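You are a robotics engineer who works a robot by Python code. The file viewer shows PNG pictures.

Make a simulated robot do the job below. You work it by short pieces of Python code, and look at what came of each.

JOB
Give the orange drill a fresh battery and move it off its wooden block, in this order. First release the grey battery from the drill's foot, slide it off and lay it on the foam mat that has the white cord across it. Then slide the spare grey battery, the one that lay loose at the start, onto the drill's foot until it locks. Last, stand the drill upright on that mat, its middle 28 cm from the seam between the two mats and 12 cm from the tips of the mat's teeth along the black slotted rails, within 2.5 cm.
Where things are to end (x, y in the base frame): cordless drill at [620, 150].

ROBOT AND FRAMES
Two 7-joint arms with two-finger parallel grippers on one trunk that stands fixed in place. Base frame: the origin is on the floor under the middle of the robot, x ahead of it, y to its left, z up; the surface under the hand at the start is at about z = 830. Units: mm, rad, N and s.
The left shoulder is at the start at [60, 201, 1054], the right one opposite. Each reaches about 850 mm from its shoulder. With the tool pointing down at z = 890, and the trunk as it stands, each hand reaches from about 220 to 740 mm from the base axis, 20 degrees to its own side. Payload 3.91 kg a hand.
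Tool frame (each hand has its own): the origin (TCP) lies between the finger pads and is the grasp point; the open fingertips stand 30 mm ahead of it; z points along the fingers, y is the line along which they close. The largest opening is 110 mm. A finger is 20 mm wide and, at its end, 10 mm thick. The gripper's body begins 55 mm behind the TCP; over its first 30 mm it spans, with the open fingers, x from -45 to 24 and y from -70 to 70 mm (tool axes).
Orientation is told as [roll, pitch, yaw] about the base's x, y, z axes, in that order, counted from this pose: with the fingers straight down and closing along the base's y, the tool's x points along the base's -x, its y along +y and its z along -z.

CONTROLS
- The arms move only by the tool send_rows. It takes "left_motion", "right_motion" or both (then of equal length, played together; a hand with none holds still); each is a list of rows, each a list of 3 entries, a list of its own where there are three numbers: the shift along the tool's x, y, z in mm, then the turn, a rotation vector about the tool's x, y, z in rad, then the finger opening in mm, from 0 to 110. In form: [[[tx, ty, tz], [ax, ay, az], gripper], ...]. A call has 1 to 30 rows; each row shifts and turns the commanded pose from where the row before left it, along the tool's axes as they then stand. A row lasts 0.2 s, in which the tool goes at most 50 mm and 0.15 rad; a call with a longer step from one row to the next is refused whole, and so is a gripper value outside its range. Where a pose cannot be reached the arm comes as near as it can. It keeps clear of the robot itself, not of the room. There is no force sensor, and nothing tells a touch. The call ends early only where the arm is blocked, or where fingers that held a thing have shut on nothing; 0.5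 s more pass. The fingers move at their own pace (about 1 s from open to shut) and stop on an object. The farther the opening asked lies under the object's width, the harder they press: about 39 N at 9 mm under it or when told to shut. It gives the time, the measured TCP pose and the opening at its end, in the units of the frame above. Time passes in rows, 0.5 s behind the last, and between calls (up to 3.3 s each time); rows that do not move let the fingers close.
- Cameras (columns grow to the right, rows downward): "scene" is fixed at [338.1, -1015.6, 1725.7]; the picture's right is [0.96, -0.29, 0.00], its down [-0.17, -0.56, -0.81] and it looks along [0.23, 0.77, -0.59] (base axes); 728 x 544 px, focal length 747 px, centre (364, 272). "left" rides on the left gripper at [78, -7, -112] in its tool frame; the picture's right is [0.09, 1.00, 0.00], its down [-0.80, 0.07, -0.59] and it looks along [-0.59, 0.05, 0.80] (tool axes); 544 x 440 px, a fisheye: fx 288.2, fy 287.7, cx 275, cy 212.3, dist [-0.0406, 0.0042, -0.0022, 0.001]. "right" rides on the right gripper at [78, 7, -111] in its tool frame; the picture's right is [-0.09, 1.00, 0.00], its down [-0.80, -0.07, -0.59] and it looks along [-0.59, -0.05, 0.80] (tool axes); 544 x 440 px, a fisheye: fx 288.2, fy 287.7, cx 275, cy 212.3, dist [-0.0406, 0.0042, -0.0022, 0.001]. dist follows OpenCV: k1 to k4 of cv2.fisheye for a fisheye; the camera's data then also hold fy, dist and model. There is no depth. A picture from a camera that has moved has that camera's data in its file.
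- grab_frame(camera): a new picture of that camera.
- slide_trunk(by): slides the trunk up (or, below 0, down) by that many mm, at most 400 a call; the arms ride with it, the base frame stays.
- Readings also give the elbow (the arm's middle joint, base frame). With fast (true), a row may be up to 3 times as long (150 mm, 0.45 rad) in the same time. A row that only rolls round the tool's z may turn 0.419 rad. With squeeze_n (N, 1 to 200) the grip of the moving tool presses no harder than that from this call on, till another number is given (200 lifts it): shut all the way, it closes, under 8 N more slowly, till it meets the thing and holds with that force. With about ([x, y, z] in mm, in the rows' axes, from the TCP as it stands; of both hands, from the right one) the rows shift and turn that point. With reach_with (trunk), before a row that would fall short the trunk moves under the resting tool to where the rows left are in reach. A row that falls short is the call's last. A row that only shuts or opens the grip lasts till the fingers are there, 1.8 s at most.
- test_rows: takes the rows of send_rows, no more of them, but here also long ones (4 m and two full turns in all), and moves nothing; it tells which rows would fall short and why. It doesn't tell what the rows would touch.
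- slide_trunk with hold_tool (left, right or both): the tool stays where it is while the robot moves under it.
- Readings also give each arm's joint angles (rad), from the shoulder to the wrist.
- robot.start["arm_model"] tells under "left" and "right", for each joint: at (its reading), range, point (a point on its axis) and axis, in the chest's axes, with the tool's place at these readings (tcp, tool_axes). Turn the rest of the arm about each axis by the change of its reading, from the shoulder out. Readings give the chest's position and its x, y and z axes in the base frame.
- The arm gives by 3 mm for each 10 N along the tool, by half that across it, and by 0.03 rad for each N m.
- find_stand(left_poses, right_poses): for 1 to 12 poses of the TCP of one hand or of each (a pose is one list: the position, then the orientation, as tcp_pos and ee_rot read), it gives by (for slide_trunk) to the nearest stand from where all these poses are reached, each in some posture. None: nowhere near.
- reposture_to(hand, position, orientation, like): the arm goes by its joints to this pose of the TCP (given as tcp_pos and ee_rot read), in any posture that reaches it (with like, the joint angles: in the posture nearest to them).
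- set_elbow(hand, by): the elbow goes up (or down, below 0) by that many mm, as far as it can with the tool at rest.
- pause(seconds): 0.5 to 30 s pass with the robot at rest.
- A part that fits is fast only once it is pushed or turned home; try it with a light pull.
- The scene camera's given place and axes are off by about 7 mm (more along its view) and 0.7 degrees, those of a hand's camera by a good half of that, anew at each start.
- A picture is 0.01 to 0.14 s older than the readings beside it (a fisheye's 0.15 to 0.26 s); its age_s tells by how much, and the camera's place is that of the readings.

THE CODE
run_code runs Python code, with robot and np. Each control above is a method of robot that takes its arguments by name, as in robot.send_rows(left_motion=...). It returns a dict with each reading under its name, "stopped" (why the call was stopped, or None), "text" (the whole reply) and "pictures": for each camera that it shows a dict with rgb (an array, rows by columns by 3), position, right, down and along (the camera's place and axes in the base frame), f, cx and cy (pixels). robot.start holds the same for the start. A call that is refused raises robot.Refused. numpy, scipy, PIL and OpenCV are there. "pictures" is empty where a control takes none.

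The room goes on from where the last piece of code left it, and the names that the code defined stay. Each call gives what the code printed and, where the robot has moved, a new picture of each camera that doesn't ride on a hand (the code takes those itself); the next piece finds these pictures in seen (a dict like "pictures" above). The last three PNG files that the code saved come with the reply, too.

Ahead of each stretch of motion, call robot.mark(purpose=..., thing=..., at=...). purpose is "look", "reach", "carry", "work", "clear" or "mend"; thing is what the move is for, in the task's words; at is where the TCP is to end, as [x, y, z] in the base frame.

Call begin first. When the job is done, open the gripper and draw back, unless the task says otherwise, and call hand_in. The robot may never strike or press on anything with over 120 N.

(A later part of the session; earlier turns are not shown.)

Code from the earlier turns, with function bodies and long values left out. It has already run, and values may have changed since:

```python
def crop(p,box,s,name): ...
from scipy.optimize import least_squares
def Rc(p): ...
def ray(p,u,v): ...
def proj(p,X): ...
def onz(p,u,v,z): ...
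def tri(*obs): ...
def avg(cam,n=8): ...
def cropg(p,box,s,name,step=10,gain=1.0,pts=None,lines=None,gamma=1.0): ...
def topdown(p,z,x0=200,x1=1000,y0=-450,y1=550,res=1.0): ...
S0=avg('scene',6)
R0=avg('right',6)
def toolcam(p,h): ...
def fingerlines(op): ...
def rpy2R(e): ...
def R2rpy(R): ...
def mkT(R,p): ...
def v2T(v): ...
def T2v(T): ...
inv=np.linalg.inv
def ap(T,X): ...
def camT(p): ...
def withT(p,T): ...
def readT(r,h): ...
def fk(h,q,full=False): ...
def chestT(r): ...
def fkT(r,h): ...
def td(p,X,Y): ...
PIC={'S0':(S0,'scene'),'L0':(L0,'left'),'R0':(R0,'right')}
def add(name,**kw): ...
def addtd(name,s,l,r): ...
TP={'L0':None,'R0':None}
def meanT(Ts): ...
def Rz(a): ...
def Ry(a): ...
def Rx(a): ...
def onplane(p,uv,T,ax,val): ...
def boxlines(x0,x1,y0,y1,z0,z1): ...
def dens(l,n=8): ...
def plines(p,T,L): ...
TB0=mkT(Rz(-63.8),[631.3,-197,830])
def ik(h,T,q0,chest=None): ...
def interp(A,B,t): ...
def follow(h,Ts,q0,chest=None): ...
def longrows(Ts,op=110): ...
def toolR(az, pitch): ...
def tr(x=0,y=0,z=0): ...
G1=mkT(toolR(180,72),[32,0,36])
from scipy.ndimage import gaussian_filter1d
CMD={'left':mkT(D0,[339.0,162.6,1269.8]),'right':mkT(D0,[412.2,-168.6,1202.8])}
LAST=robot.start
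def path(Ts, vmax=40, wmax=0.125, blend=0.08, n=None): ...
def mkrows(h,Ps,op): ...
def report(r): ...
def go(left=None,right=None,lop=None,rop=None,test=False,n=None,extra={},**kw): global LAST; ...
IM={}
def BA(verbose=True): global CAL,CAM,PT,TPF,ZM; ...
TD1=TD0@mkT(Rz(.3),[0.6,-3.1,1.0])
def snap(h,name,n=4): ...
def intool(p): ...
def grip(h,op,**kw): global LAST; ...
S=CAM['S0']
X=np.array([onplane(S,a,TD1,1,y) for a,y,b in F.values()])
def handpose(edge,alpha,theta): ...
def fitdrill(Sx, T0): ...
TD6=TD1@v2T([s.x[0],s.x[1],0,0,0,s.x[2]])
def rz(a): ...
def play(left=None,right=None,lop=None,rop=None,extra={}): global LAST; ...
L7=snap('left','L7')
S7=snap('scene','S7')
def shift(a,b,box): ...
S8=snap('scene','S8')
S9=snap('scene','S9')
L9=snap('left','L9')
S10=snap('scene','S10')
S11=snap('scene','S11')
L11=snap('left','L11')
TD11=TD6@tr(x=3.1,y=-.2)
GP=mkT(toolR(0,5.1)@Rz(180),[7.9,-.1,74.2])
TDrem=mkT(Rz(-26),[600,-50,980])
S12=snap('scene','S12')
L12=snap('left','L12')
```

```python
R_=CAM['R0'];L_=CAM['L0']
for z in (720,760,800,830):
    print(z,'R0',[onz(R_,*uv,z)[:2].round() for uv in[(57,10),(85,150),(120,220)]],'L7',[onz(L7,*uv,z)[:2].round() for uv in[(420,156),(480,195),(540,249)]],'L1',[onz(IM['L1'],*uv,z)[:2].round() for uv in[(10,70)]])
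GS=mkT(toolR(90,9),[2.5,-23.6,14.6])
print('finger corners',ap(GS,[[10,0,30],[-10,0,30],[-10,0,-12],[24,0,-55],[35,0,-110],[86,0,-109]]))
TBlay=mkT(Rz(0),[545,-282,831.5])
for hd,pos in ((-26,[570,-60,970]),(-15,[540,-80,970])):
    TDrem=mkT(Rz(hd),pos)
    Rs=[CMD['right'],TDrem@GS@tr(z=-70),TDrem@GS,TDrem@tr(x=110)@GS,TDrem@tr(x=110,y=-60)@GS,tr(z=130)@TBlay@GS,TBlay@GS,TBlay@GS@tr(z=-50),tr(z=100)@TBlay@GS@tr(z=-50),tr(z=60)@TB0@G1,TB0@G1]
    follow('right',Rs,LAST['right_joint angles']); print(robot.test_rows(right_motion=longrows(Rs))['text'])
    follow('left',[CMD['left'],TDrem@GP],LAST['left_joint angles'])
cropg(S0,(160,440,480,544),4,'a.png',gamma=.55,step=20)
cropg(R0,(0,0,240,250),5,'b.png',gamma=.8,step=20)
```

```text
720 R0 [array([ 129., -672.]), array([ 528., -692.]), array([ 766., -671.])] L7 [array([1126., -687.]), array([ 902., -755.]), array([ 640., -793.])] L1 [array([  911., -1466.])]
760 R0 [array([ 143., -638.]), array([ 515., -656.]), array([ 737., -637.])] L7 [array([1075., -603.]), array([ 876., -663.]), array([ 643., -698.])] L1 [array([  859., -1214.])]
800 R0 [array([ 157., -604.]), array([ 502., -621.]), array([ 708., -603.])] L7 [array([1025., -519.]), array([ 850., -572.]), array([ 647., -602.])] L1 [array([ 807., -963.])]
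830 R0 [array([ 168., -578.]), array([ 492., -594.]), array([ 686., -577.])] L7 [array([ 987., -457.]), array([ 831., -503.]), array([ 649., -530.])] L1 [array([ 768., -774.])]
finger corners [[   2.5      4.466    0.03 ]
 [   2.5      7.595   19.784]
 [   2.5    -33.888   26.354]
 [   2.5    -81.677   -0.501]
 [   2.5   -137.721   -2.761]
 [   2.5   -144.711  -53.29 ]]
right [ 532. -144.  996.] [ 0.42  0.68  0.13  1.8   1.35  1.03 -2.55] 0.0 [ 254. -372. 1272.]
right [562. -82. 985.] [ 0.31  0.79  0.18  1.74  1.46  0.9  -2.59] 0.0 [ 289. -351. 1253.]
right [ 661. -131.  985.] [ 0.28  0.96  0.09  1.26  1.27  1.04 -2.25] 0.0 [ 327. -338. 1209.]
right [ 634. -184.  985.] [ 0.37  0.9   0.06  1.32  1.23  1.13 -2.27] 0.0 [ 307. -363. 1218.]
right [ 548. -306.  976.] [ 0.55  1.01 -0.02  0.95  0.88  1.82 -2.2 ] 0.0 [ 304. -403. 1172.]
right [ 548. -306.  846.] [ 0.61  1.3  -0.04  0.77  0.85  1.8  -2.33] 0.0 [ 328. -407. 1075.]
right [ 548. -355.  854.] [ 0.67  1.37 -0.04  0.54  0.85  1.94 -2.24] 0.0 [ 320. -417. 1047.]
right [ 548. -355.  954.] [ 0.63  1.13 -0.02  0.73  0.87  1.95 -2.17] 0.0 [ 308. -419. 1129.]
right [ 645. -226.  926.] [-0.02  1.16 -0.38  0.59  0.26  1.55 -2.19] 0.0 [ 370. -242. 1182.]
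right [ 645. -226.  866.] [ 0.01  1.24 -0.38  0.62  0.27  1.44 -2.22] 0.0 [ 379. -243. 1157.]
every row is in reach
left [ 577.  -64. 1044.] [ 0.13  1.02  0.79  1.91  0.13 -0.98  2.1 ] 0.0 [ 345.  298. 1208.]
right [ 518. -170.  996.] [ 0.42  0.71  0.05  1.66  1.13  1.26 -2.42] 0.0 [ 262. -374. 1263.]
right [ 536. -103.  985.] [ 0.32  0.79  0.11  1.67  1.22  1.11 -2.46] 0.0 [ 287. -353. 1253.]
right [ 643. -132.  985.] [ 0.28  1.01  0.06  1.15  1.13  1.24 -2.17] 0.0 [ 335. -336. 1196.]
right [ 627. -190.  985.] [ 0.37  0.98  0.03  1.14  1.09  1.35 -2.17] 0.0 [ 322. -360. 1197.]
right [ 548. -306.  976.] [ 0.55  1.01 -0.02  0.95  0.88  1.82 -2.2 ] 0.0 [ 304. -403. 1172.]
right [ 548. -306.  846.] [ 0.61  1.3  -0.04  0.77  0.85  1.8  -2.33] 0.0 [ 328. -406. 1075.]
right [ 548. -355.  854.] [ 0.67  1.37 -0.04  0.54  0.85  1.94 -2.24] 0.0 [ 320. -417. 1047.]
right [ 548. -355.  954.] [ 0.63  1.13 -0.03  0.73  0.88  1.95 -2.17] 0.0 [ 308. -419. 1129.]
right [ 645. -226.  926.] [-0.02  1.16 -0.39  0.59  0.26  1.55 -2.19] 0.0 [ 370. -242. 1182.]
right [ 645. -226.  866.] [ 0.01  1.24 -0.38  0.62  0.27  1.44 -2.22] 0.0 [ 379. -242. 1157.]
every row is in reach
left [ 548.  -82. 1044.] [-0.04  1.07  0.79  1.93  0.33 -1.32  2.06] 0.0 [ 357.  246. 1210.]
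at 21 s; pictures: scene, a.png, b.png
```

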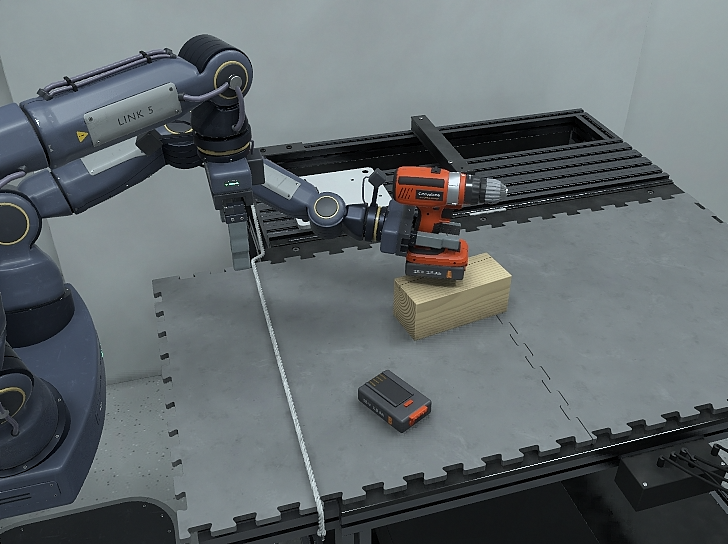

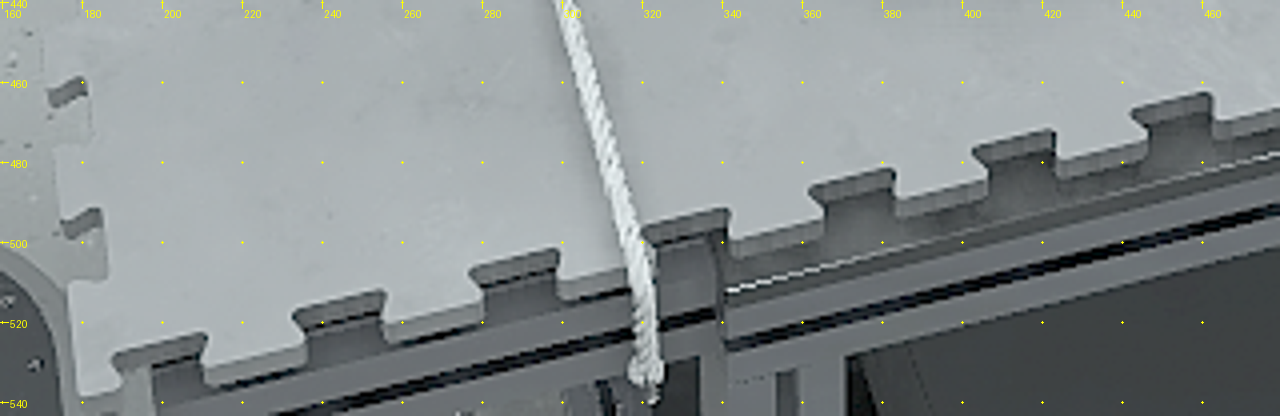

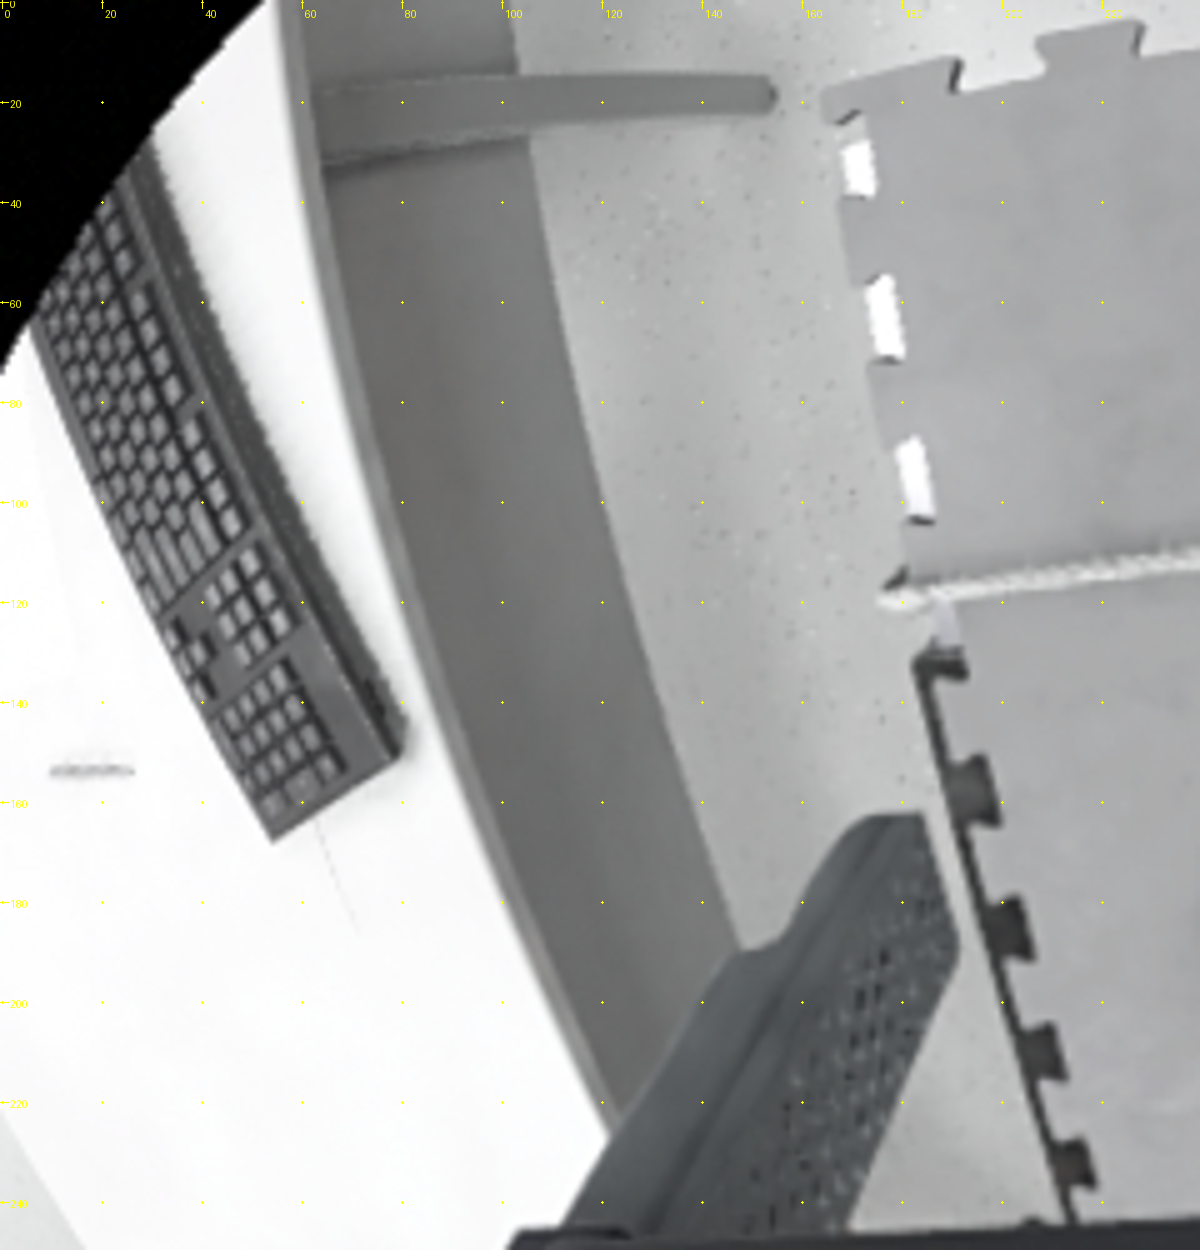

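```python
TDrem=mkT(Rz(-26),[580,-60,975])
robot.mark(purpose='reach',thing='grey battery on the drill',at=(TDrem@GS)[:3,3].tolist())
r=go(left=[TDrem@GP],right=[TDrem@GS@tr(z=-100),TDrem@GS@tr(z=-55)])
R13=snap('right','R13'); S13=snap('scene','S13'); L13=snap('left','L13')
BAT=boxlines(-51,51,-34.7,34.7,0,28)+boxlines(51,55.5,-19,19,13,27)
cropg(R13,(0,0,544,440),2.2,'a.png',step=50,gamma=.7)
cropg(R13,(160,80,400,220),5.5,'b.png',gamma=.5,lines=plines(R13,TDrem,BAT[:6]))
cropg(L13,(0,0,544,440),1.5,'c.png',step=50,gamma=.6)
```

```text
left cmd [ 587.1  -63.6 1049.2] read-cmd [ 0.3 -1.  -0.7] [-0.002 -0.001  0.005] fk-cmd [-2.1  0.3 -0.3] [-0.002 -0.001  0.002] op 35.7 
   q [0.119, 1.002, 0.782, 1.881, 0.141, -0.949, 2.11] elbow [344.9, 295.1, 1213.5]
right cmd [ 548.1 -131.1  998.2] read-cmd [-1.3 -1.7 -2.5] [ 0.002  0.003 -0.002] fk-cmd [-3.8 -0.5 -0.5] [0.001 0.004 0.   ] op 110.0 
   q [0.311, 0.691, 0.042, 1.772, 1.407, 1.052, -2.534] elbow [264.1, -354.0, 1276.3]
t 26.0 stopped None chest [1.9, 0.5, 1052.7]
at 26 s; pictures: scene, a.png, b.png, c.png
```

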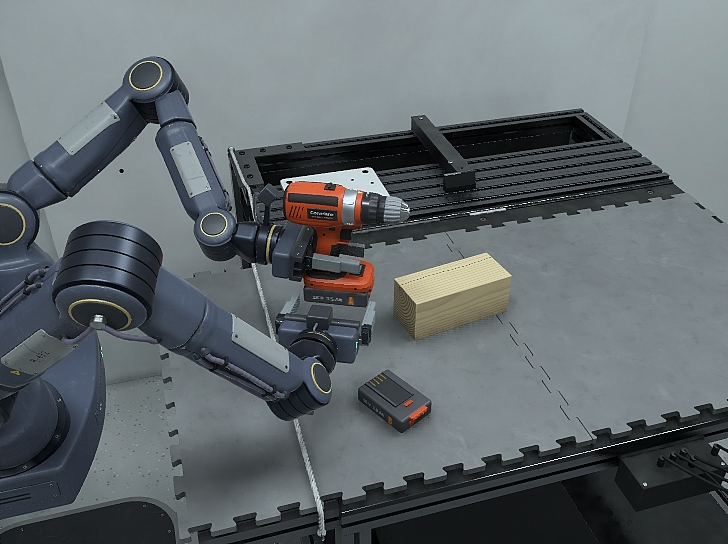

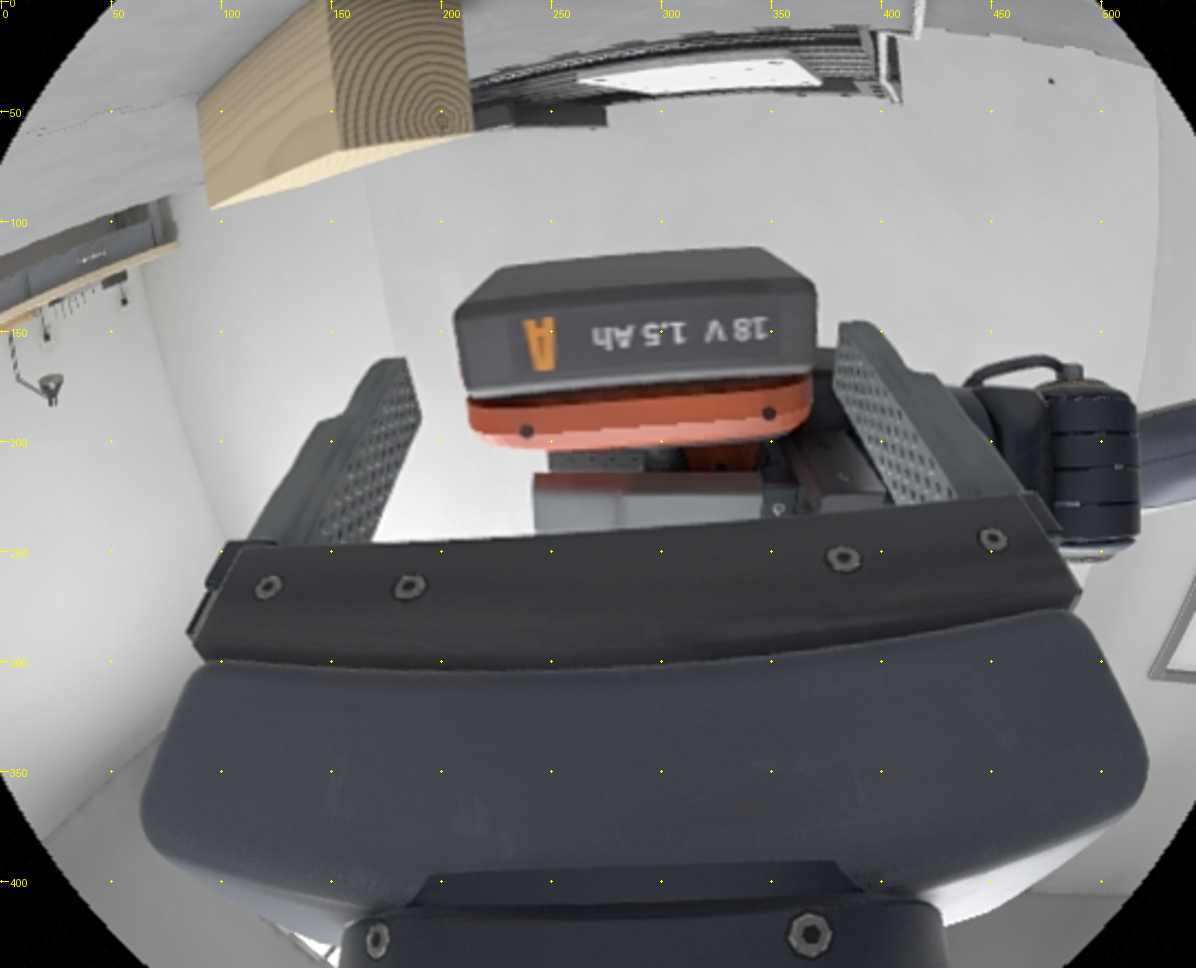

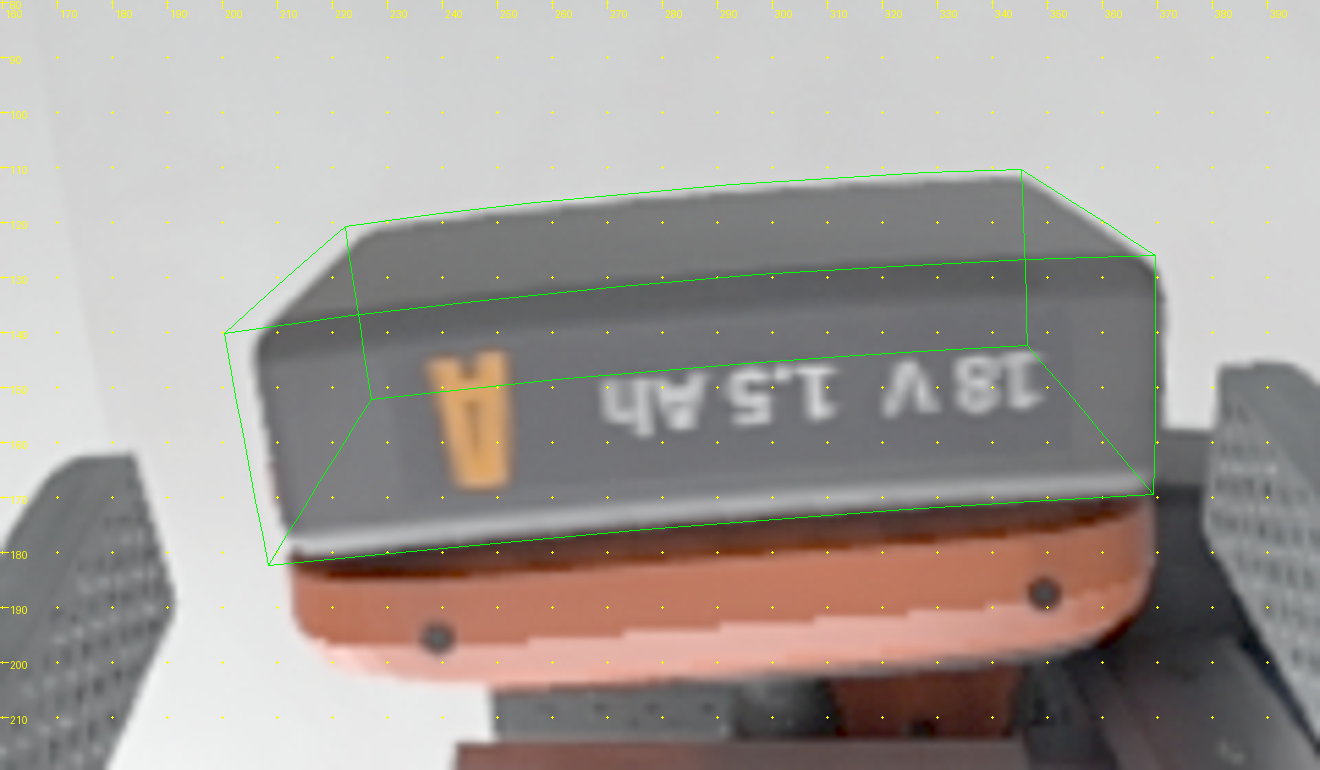

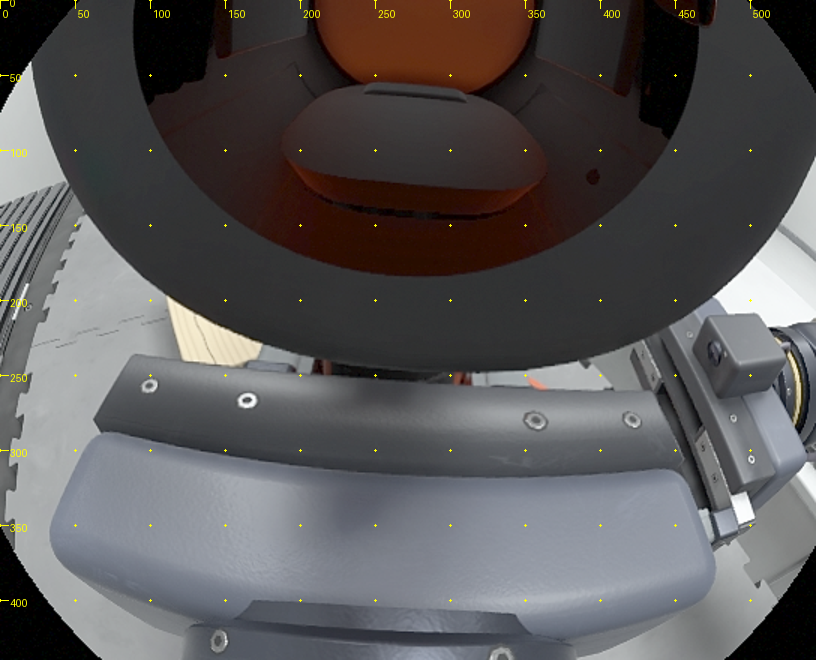

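```python
from scipy.ndimage import map_coordinates
from scipy.spatial import ConvexHull
TP['R13']=meanT([TP['R13'],TP['R13'],CMD['right']]); PIC['R13']=(R13,'right')
add('bt1',R13=(154.6,68)); add('bt2',R13=(214.8,59.8)); add('bt3',S0=(511.3,275),R13=(95.3,94.6)); add('m_b3',S0=(506,311),R13=(89.2,46.3))
add('dot',S0=(121.2,170.2),L0=(530.3,96.3),R13=(477.5,36.3))
s=BA(); S=CAM['S0']
for k in ('L1','L2','L3','R13'): IM[k]=withT(IM[k],camT(CAM[k]))
R13=IM['R13']
gs=np.array([[np.cos(a)*np.cos(b),np.sin(a)*np.cos(b),np.sin(b)] for a in np.radians(np.arange(0,360,15)) for b in np.radians(np.arange(-90,91,15))])
def rbox_pts(dim):
    L,W,H,r=dim
    c=np.array([[x*(L/2-r),y*(W/2-r),H/2+z*(H/2-r)] for x in(-1,1) for y in(-1,1) for z in(-1,1)])
    return (c[:,None]+r*gs[None]).reshape(-1,3)
def sil(p,T,dim,step=3):
    Xw=ap(T,rbox_pts(dim)); o=np.array(p['position']); d=Xw-o; a=d.mean(0);a/=np.linalg.norm(a)
    e1=np.cross(a,[.3,.2,1]);e1/=np.linalg.norm(e1);e2=np.cross(a,e1)
    hv=ConvexHull(np.c_[d@e1/(d@a),d@e2/(d@a)]).vertices; Ld=dens(Xw[np.r_[hv,hv[0]]],30); uv=proj(p,Ld)
    c=np.r_[0,np.cumsum(np.linalg.norm(np.diff(uv,axis=0),axis=1)+1e-9)]; t=np.arange(0,c[-1],step)
    f=lambda A,t:np.array([np.interp(t,c,A[:,i]) for i in range(A.shape[1])]).T
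    q=f(uv,t); tg=f(uv,(t+.5)%c[-1])-f(uv,(t-.5)%c[-1]); n=np.c_[tg[:,1],-tg[:,0]]; n/=np.linalg.norm(n,axis=1)[:,None]
    n*=np.sign(((q-q.mean(0))*n).sum(1))[:,None]
    return q,n,ap(inv(T),f(Ld,t))
def edges(p,q,n,rng=4,thr=12,sign=1,ch=None):
    g=p['rgb'].astype(float).mean(2) if ch is None else p['rgb'].astype(float)@np.array(ch,float)
    t=np.arange(-rng,rng+.01,.1); out=[];ok=[]
    for a,b in zip(q,n):
        xy=a+t[:,None]*b; v=map_coordinates(g,[xy[:,1],xy[:,0]],order=1,mode='nearest'); d=gaussian_filter1d(v,6,order=1)*10
        d=d*sign if sign else np.abs(d); i=d.argmax(); out.append(xy[i]); ok.append(d[i]>thr and 3<i<len(t)-4)
    return np.array(out),np.array(ok)
def rays(p,U): return np.array([ray(p,*u)[1] for u in U])
def raydist(o,D,T,dim):
    L,W,H,r=dim; Ti=inv(T); o=ap(Ti,o)-[0,0,H/2]; D=D@Ti[:3,:3].T; h=np.array([L/2-r,W/2-r,H/2-r])
    def f(t):
        q=np.abs(o+t[:,None]*D)-h; return np.linalg.norm(np.maximum(q,0),axis=1)+np.minimum(q.max(1),0)
    a=np.zeros(len(D));b=np.full(len(D),np.linalg.norm(o)+100)
    for i in range(60):
        m1=a+(b-a)/3;m2=b-(b-a)/3;k=f(m1)<f(m2);b=np.where(k,m2,b);a=np.where(k,a,m1)
    return (f(a)-r)/a
DIM=[102,69.4,28,4.5]
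def getE(p,T,sel=None,**kw):
    q,n,Xl=sil(p,T,DIM); e,ok=edges(p,q,n,**kw)
    if sel: ok&=sel(Xl)
    return e[ok]
E={}
for k in('L1','L2','L3'): E[k]=getE(IM[k],TD1,lambda X:(X[:,2]<26)|((np.abs(X[:,1])>27)&(k!='L1')),rng=3,thr=8)
E['R13']=getE(R13,TDrem@tr(x=-1.5),lambda X:(X[:,2]<18)&~((X[:,0]>0)&(X[:,2]>10)),rng=4)
E['S0']=getE(S,TD1,lambda X:(X[:,2]<20)&(X[:,1]<-25),rng=2.5)
Dr={k:rays(CAM[k],E[k]) for k in E}
def res(x):
    dim=x[:4]; r=[]
    Ta=TD1@v2T([x[4],x[5],x[6],0,0,x[7]]); Tb=TDrem@v2T(x[8:14])
    for i,k in enumerate(('L1','L2','L3','S0')):
        r.append(raydist(CAM[k]['position']+x[14+3*i:17+3*i],Dr[k],Ta,dim)*CAM[k]['f']/.6)
    r.append(raydist(R13['position'],Dr['R13'],Tb,dim)*288/.6)
    r+= [x[14:26]/.7,[x[7]/.01],(x[8:11]-x[4:7])/1.5,x[11:14]/.01]
    return np.concatenate(r)
s=least_squares(res,np.r_[DIM,np.zeros(22)],loss='soft_l1',x_scale=np.r_[np.ones(7),.01,1,1,1,.01,.01,.01,np.ones(12)],diff_step=None,method='trf',jac='3-point')
print(s.x,np.std(s.fun),{k:len(E[k]) for k in E})
cropg(R13,(160,80,400,220),5.5,'b.png',gamma=.5,pts=E['R13'],lines=[sil(R13,TDrem@v2T(s.x[8:14]),s.x[:4])[0]])
cropg(IM['L2'],(180,10,370,120),6.5,'a.png',gamma=.5,pts=E['L2'])
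```

```text
x S0 L1 [ 0.258 -0.201]
x S0 L1 [-0.323  0.999]
x S0 R0 [-0.263  0.332]
x S0 R0 [ 0.354 -0.565]
right [0.915 0.198]
cost 35.80056040627178 n 132
[[ 3.305  5.614 13.197  0.011 -0.004 -0.004]
 [ 5.553 -0.529  1.791  0.001  0.002 -0.004]
 [-3.532  3.396  2.773 -0.006 -0.009  0.005]] [830.226  22.929 -62.764  25.134  45.825] [[-0.747  0.214 -0.386 -0.    -0.001 -0.001]
 [-0.075  0.392  0.053 -0.    -0.001 -0.001]
 [ 0.125 -0.188 -0.128  0.    -0.     0.001]
 [-0.314 -0.22  -1.311  0.     0.001 -0.001]
 [ 0.802  0.248  0.107  0.    -0.    -0.   ]
 [ 0.109 -1.003 -0.906  0.001  0.001  0.001]]
[103.51   69.403  28.447   5.009  -0.407   0.096   0.583  -0.006  -0.812
  -0.023   0.439  -0.001   0.003   0.      0.389  -0.287  -0.046  -0.268
   0.191   0.05   -0.395   0.278   0.092   0.172  -0.169  -0.129] 0.9989704757487595 {'L1': 55, 'L2': 108, 'L3': 110, 'R13': 71, 'S0': 25}
at 26 s; pictures: b.png, a.png
```

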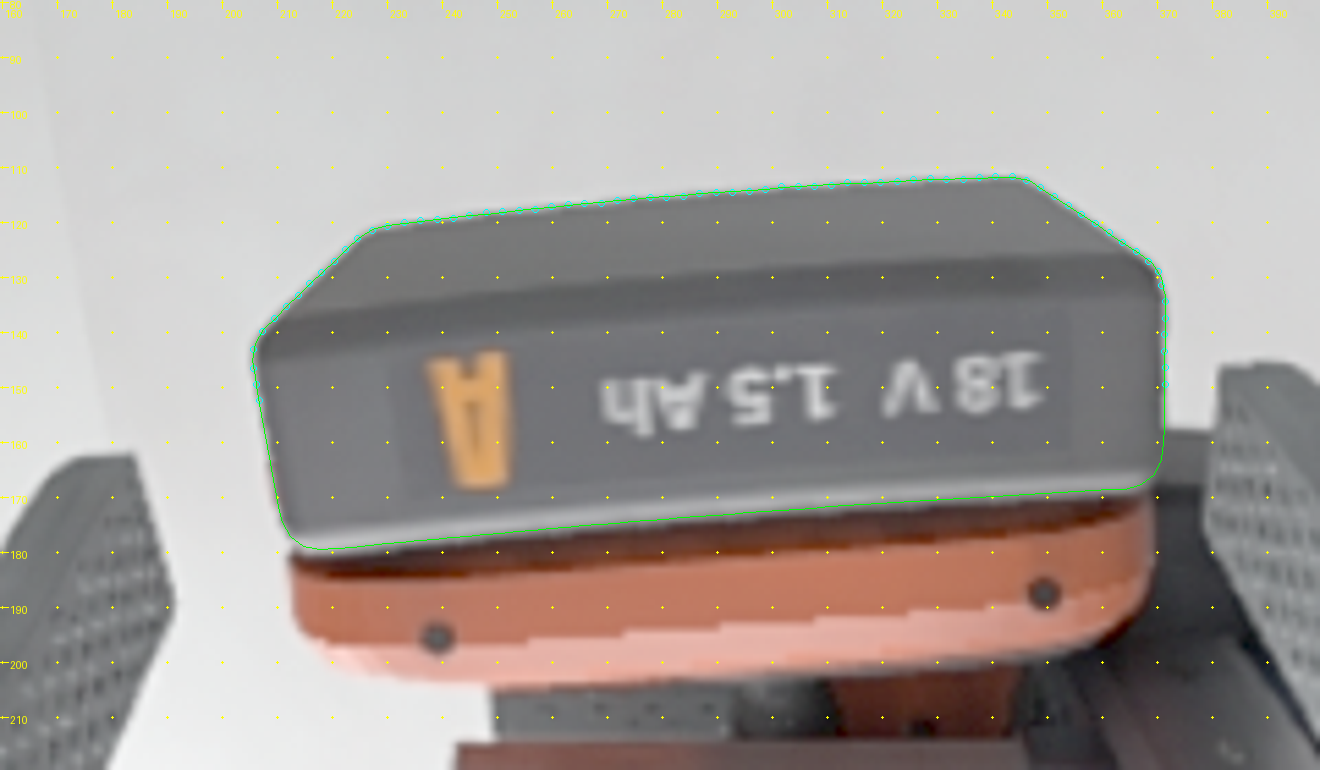

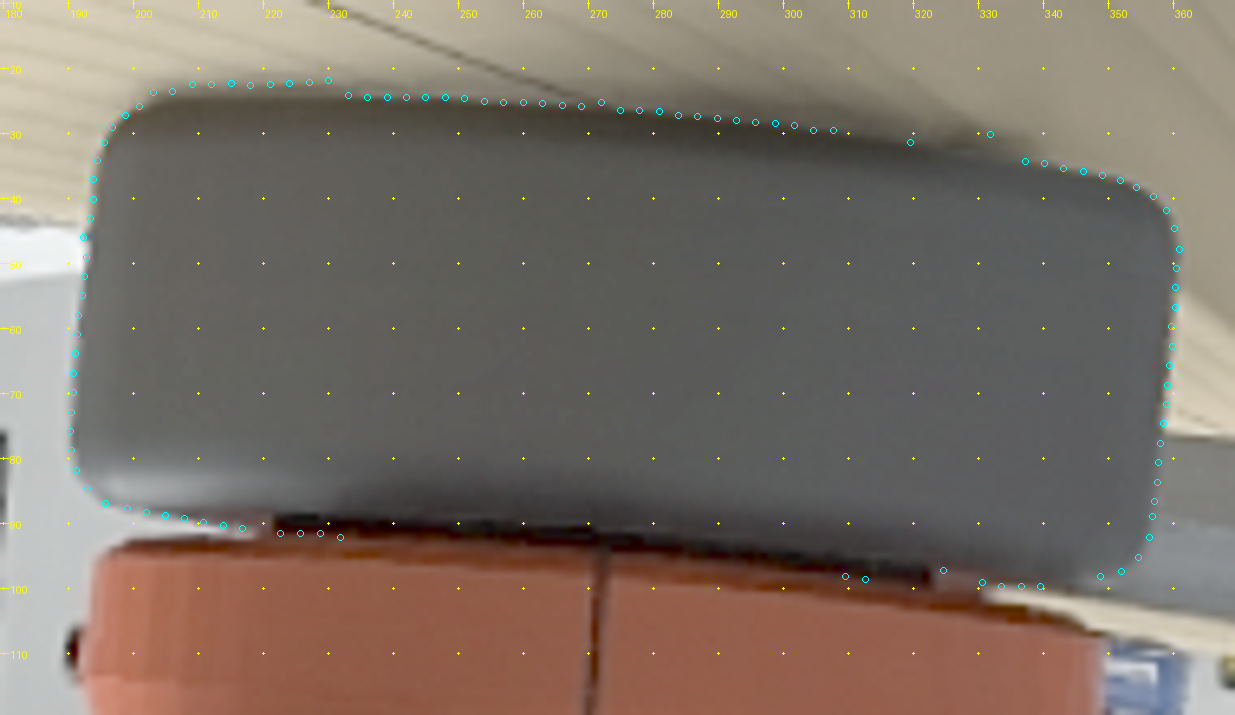

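```python
DIM=[103.6,69.5,28.3,5.0]; TB13=TDrem@v2T(s.x[8:14])
R_=CAM['R0']
def fitbat(views,T0,free=(0,1,2,3,4,5),prior=(5,5,5,.05,.05,.05),it=2,verbose=True):
    T=T0;free=list(free);pr=np.array(prior)[free]
    for i in range(it):
        Es=[getE(p,T,sel,**kw) for p,sel,kw in views]; Ds=[rays(v[0],e) for v,e in zip(views,Es)]
        def full(x):
            v=np.zeros(6);v[free]=x;return T0@v2T(v)
        f=lambda x:np.concatenate([raydist(v[0]['position'],D,full(x),DIM)*v[0]['f']/.5 for v,D in zip(views,Ds)]+[x/pr])
        s=least_squares(f,np.zeros(len(free)),loss='soft_l1',x_scale=pr,jac='3-point');T=full(s.x)
    if verbose: print('fit',s.x,'rms px',np.std(s.fun)*.5,[len(e) for e in Es])
    return T,Es
nb=lambda X:~((X[:,0]>45)&(np.abs(X[:,1])<24)&(X[:,2]>15))
out=[]
for nm,p,box,sc in (('S0',S,(385,385,440,440),14),('R0',R_,(235,180,280,225),17),('L7',L7,(468,285,518,335),15)):
    T,Es=fitbat([(p,nb,dict(rng=2.5,thr=4))],tr(1.5,0,0)@TB0,free=(0,1,5)); print(nm,T[:3,3])
    cropg(p,box,sc,nm+'.png',gamma=.8,lines=[sil(p,T,DIM)[0]]+plines(p,T,boxlines(48,56.3,-18,18,13,28)),pts=Es[0])
```

```text
fit [-1.31   1.21   0.004] rms px 0.14774045595081925 [68]
S0 [ 633.307 -195.29   830.   ]
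fit [-0.724  1.351  0.004] rms px 0.27461806155325375 [52]
R0 [ 633.692 -195.754  830.   ]
fit [-1.278  1.492  0.015] rms px 0.3882336742390555 [49]
L7 [ 633.575 -195.194  830.   ]
at 26 s; pictures: S0.png, R0.png, L7.png
```

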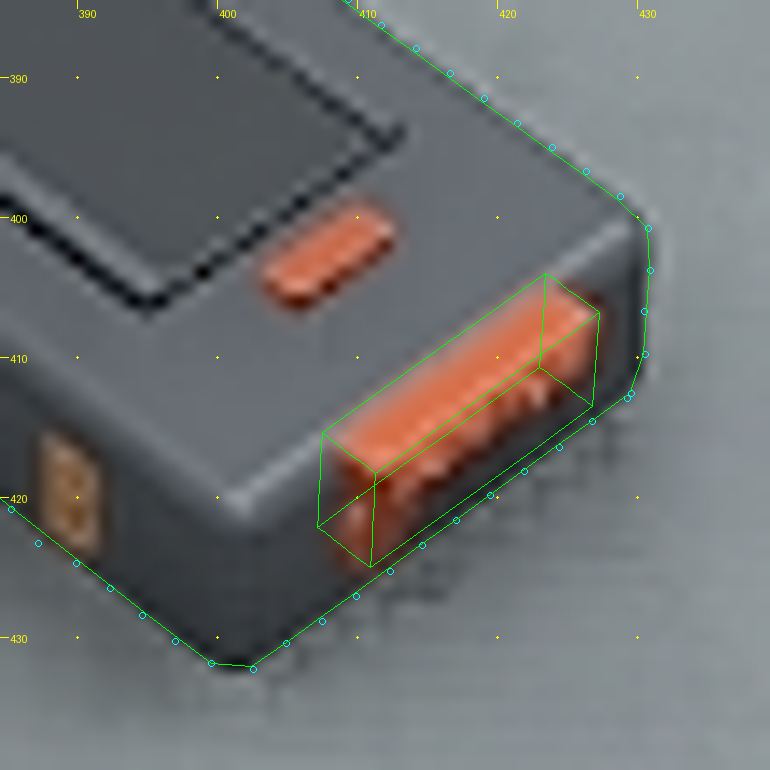

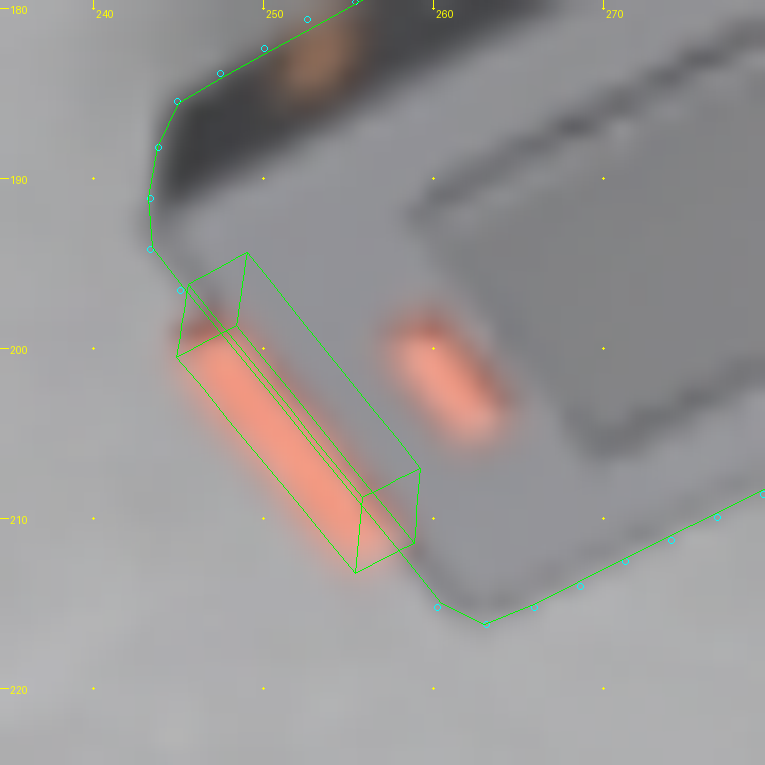

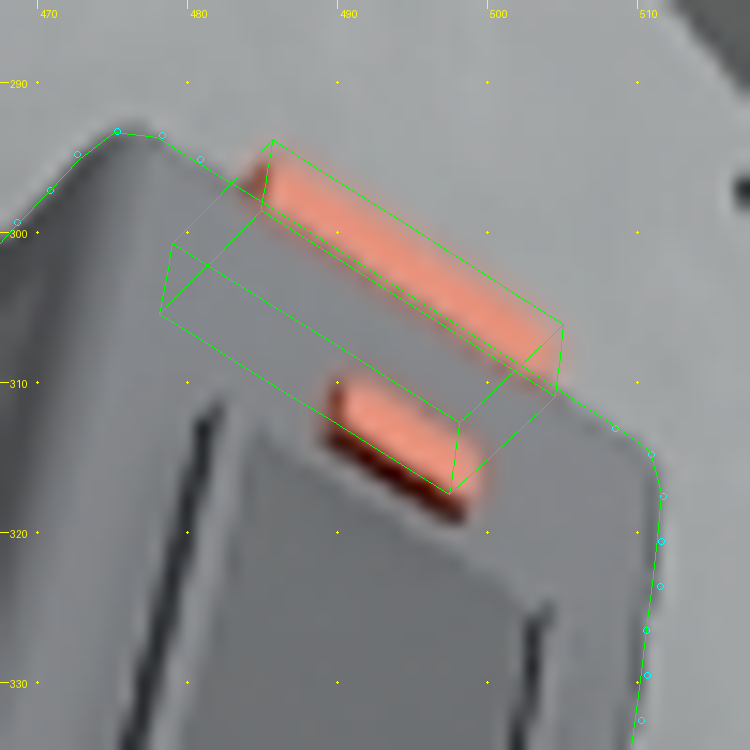

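```python
TB0=fitbat([(S,nb,dict(rng=2.5,thr=4)),(R_,nb,dict(rng=2.5,thr=4))],tr(1.5,0,0)@TB0,free=(0,1,5))[0]
def gsp(x,ytip=4,zlow=-0.3,pitch=10):
    R=toolR(90,pitch); return mkT(R,np.array([x,ytip,zlow])-R@[10,0,30])
GS=gsp(2.7)
print('now',T2v(inv(GS)@inv(TB13)@TPF['R13']))
OFF=CMD['right']@inv(TPF['R13'])
robot.mark(purpose='reach',thing='grey battery on the drill',at=(TB13@GS)[:3,3].tolist())
r=go(right=[OFF@TB13@gsp(1.0,-38,1.5),OFF@TB13@gsp(2.5,-25,0)],n=4,blend=.05)
R14=snap('right','R14'); S14=snap('scene','S14'); L14=snap('left','L14')
selS=lambda X:(X[:,2]<7)
TB14,Es=fitbat([(R14,selS,dict(rng=6))],TB13,prior=(2,1,1,.005,.005,.005),it=3)
print('now',T2v(inv(gsp(2.5,-25,0))@inv(TB14)@TP['R14']))
cropg(R14,(150,80,420,240),5,'b.png',gamma=.5,pts=Es[0],lines=[sil(R14,TB14,DIM)[0]]+plines(R14,TB14,boxlines(51,56.5,-18,18,12,27))+plines(R14,TP['R14'],fingerlines(110)))
cropg(R14,(165,130,225,220),11,'a.png',gamma=.7)
cropg(S14,(270,240,400,340),9,'c.png',gamma=.7)
```

```text
fit [-1.125  1.228  0.004] rms px 0.2460583460603564 [68, 52]
now [  2.812  -1.532 -56.795   0.002  -0.018   0.001]
left cmd [ 587.1  -63.6 1049.2] read-cmd [ 0.3 -1.  -0.7] [-0.003 -0.001  0.   ] fk-cmd [-1.8  0.6 -0.2] [-0.002 -0.002  0.004] op 35.7 
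   q [0.119, 1.002, 0.782, 1.881, 0.141, -0.951, 2.11] elbow [344.9, 295.1, 1213.5]
right cmd [ 558.5 -105.7  991.4] read-cmd [-0.8 -0.2  0.8] [ 0.001  0.002 -0.001] fk-cmd [-4.3  1.  -0.2] [ 0.002  0.002 -0.   ] op 110.0 
   q [0.264, 0.728, 0.065, 1.758, 1.445, 0.984, -2.55] elbow [277.6, -342.3, 1271.2]
t 27.1 stopped None chest [2.0, 0.6, 1052.7]
fit [1.312 3.277 1.274 0.002 0.001 0.001] rms px 0.25117525237476296 [76]
now [-0.319  2.985 -1.493  0.001 -0.    -0.003]
at 27 s; pictures: scene, b.png, a.png, c.png
```

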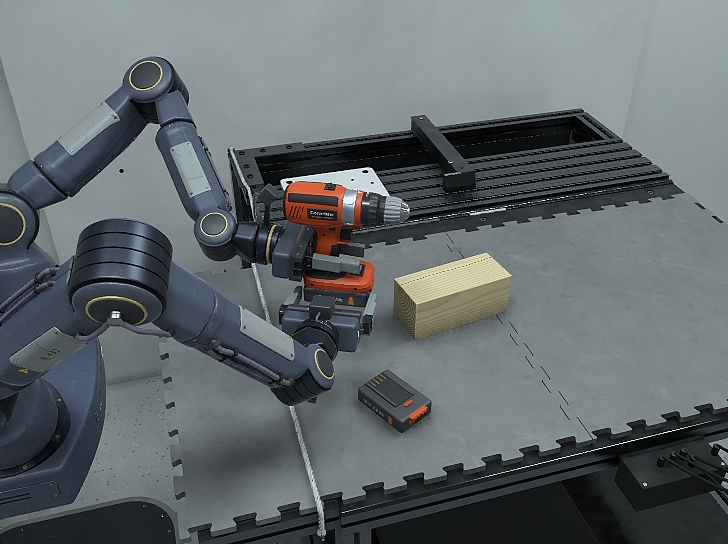

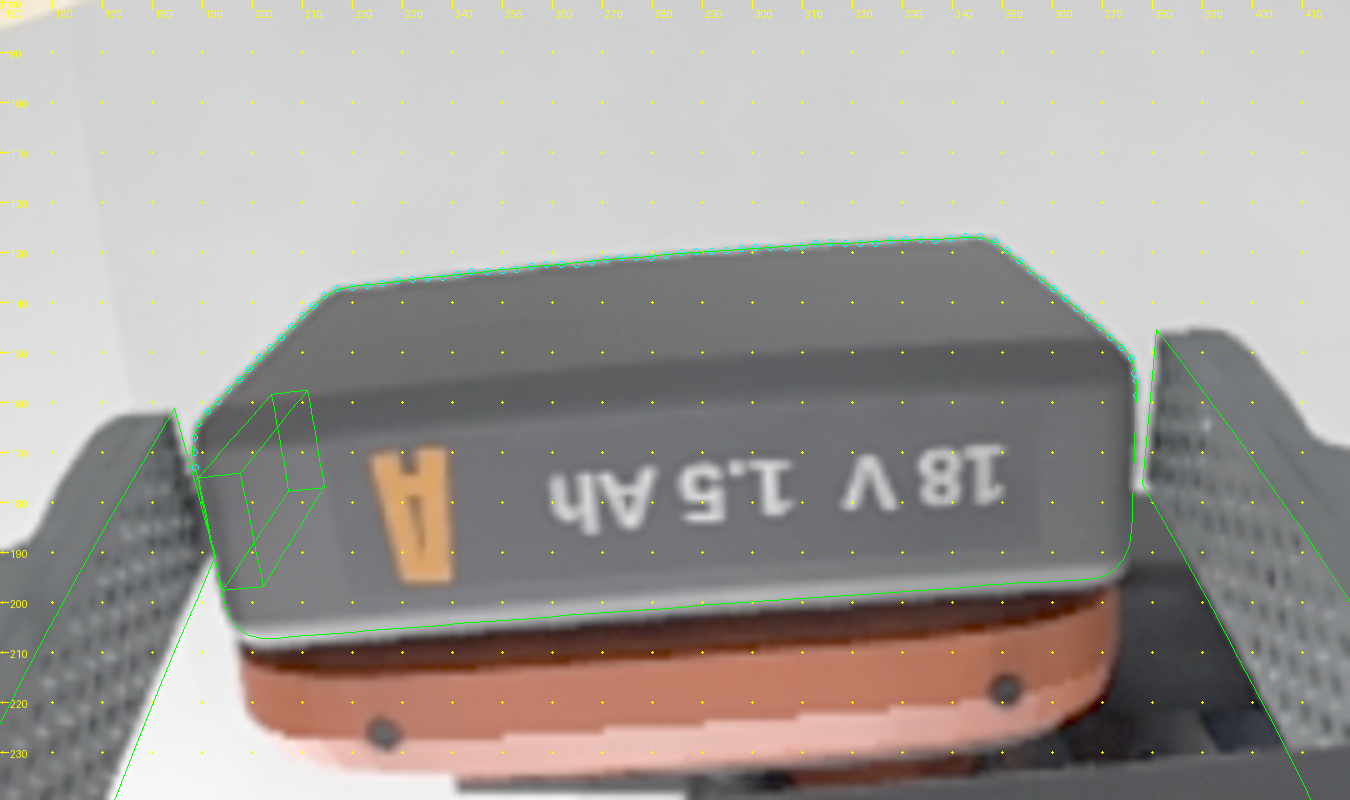

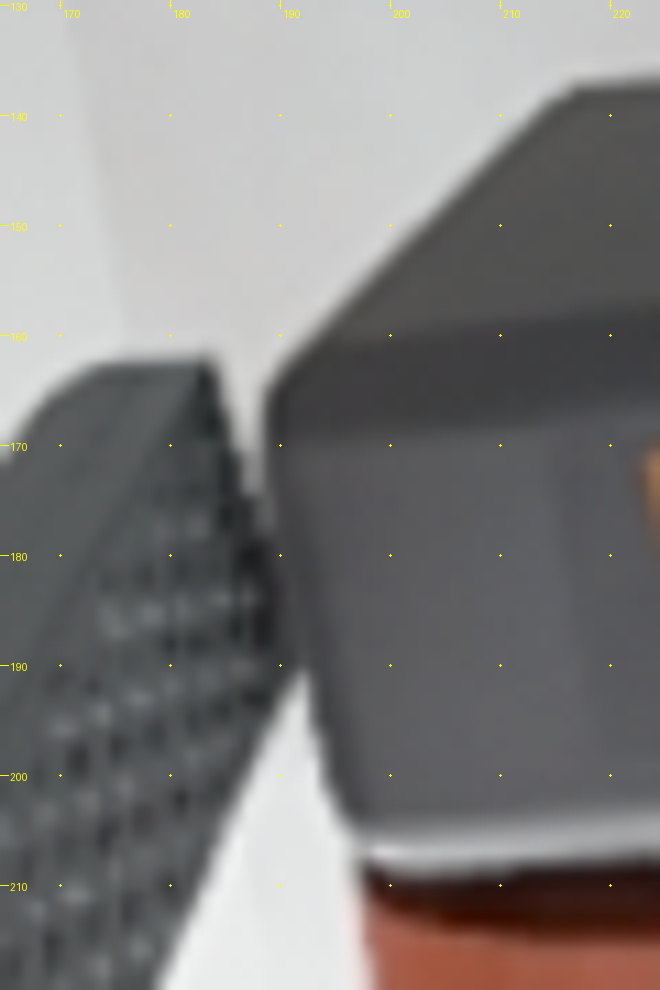

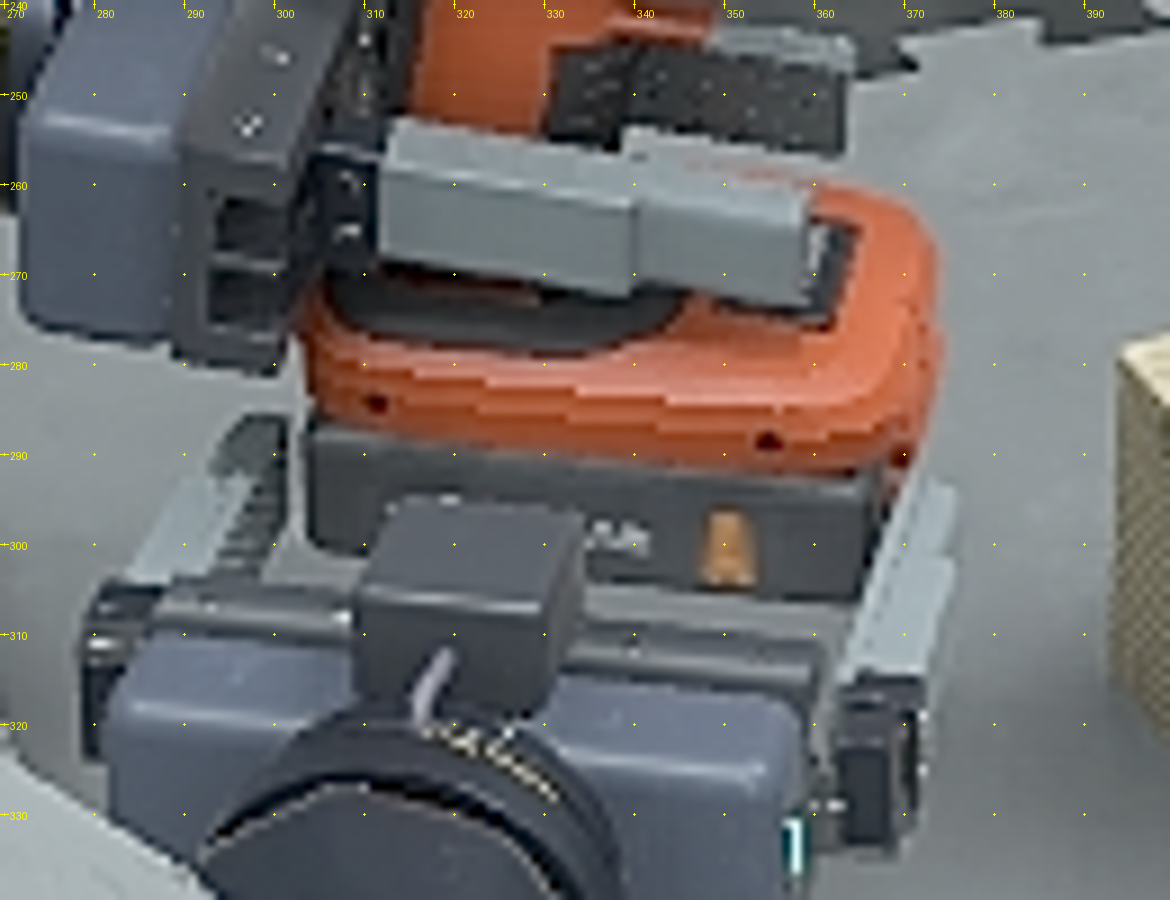

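```python
print('foot',shift(S13,S14,(308,276,368,292)),'head',shift(S13,S14,(288,185,380,225)),'left hand',shift(S13,S14,(255,228,300,275)))
print('inhand',shift(L13,L14,(185,50,365,150)),shift(L12,L13,(185,50,365,150)))
print('right hand',shift(S13,S14,(282,312,365,340)),proj(S,ap(CMD['right'],[-23,0,-80]))-proj(S,ap(S13['cmd']['right'],[-23,0,-80])))
for nm,box,Xw in(('bt1',(145,55,165,78),PT['bt1']),('bt2',(203,48,222,68),PT['bt2']),('bt3',(86,83,106,103),PT['bt3']),('dot',(470,29,485,44),PT['dot'])):
    q=withT(R14,CMD['right']@inv(R13['cmd']['right'])@TPF['R13']@CAL['right'])
    print(nm,shift(R13,R14,box),proj(q,Xw)-proj(R13,Xw))
print(T2v(inv(CMD['right'])@TP['R14']),T2v(inv(R13['cmd']['right'])@TPF['R13']))
TB13b,_=fitbat([(R13,selS,dict(rng=4))],TB13,prior=(2,1,1,.005,.005,.005),it=2)
cropg(R14,(0,0,544,440),2.2,'a.png',step=50,gamma=.7)
cropg(S13,(270,240,400,340),9,'c.png',gamma=.7)
```

```text
foot (array([-0.02, -0.03]), 0.997) head (array([0.04, 0.  ]), 0.998) left hand (array([0.02, 0.01]), 0.996)
inhand (array([0.  , 0.01]), 0.995) (array([-0.16, -0.11]), 0.979)
right hand (array([  2.48, -10.27]), 0.695) [[ 3.143 -9.28 ]]
bt1 (array([-14.14,   9.89]), 0.995) [[-12.185  10.046]]
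bt2 (array([-8.52,  7.49]), 0.969) [[-6.099  8.115]]
bt3 (array([-6.2 ,  7.39]), 0.871) [[-9.476  9.491]]
dot (array([2.59, 4.66]), 0.979) [[3.215 4.933]]
[-0.831  0.566 -0.617  0.    -0.001  0.002] [ 1.162 -1.015 -2.141  0.001  0.001  0.004]
fit [ 0.02   0.276  0.04   0.     0.    -0.   ] rms px 0.13564730257016053 [65]
at 27 s; pictures: a.png, c.png
```

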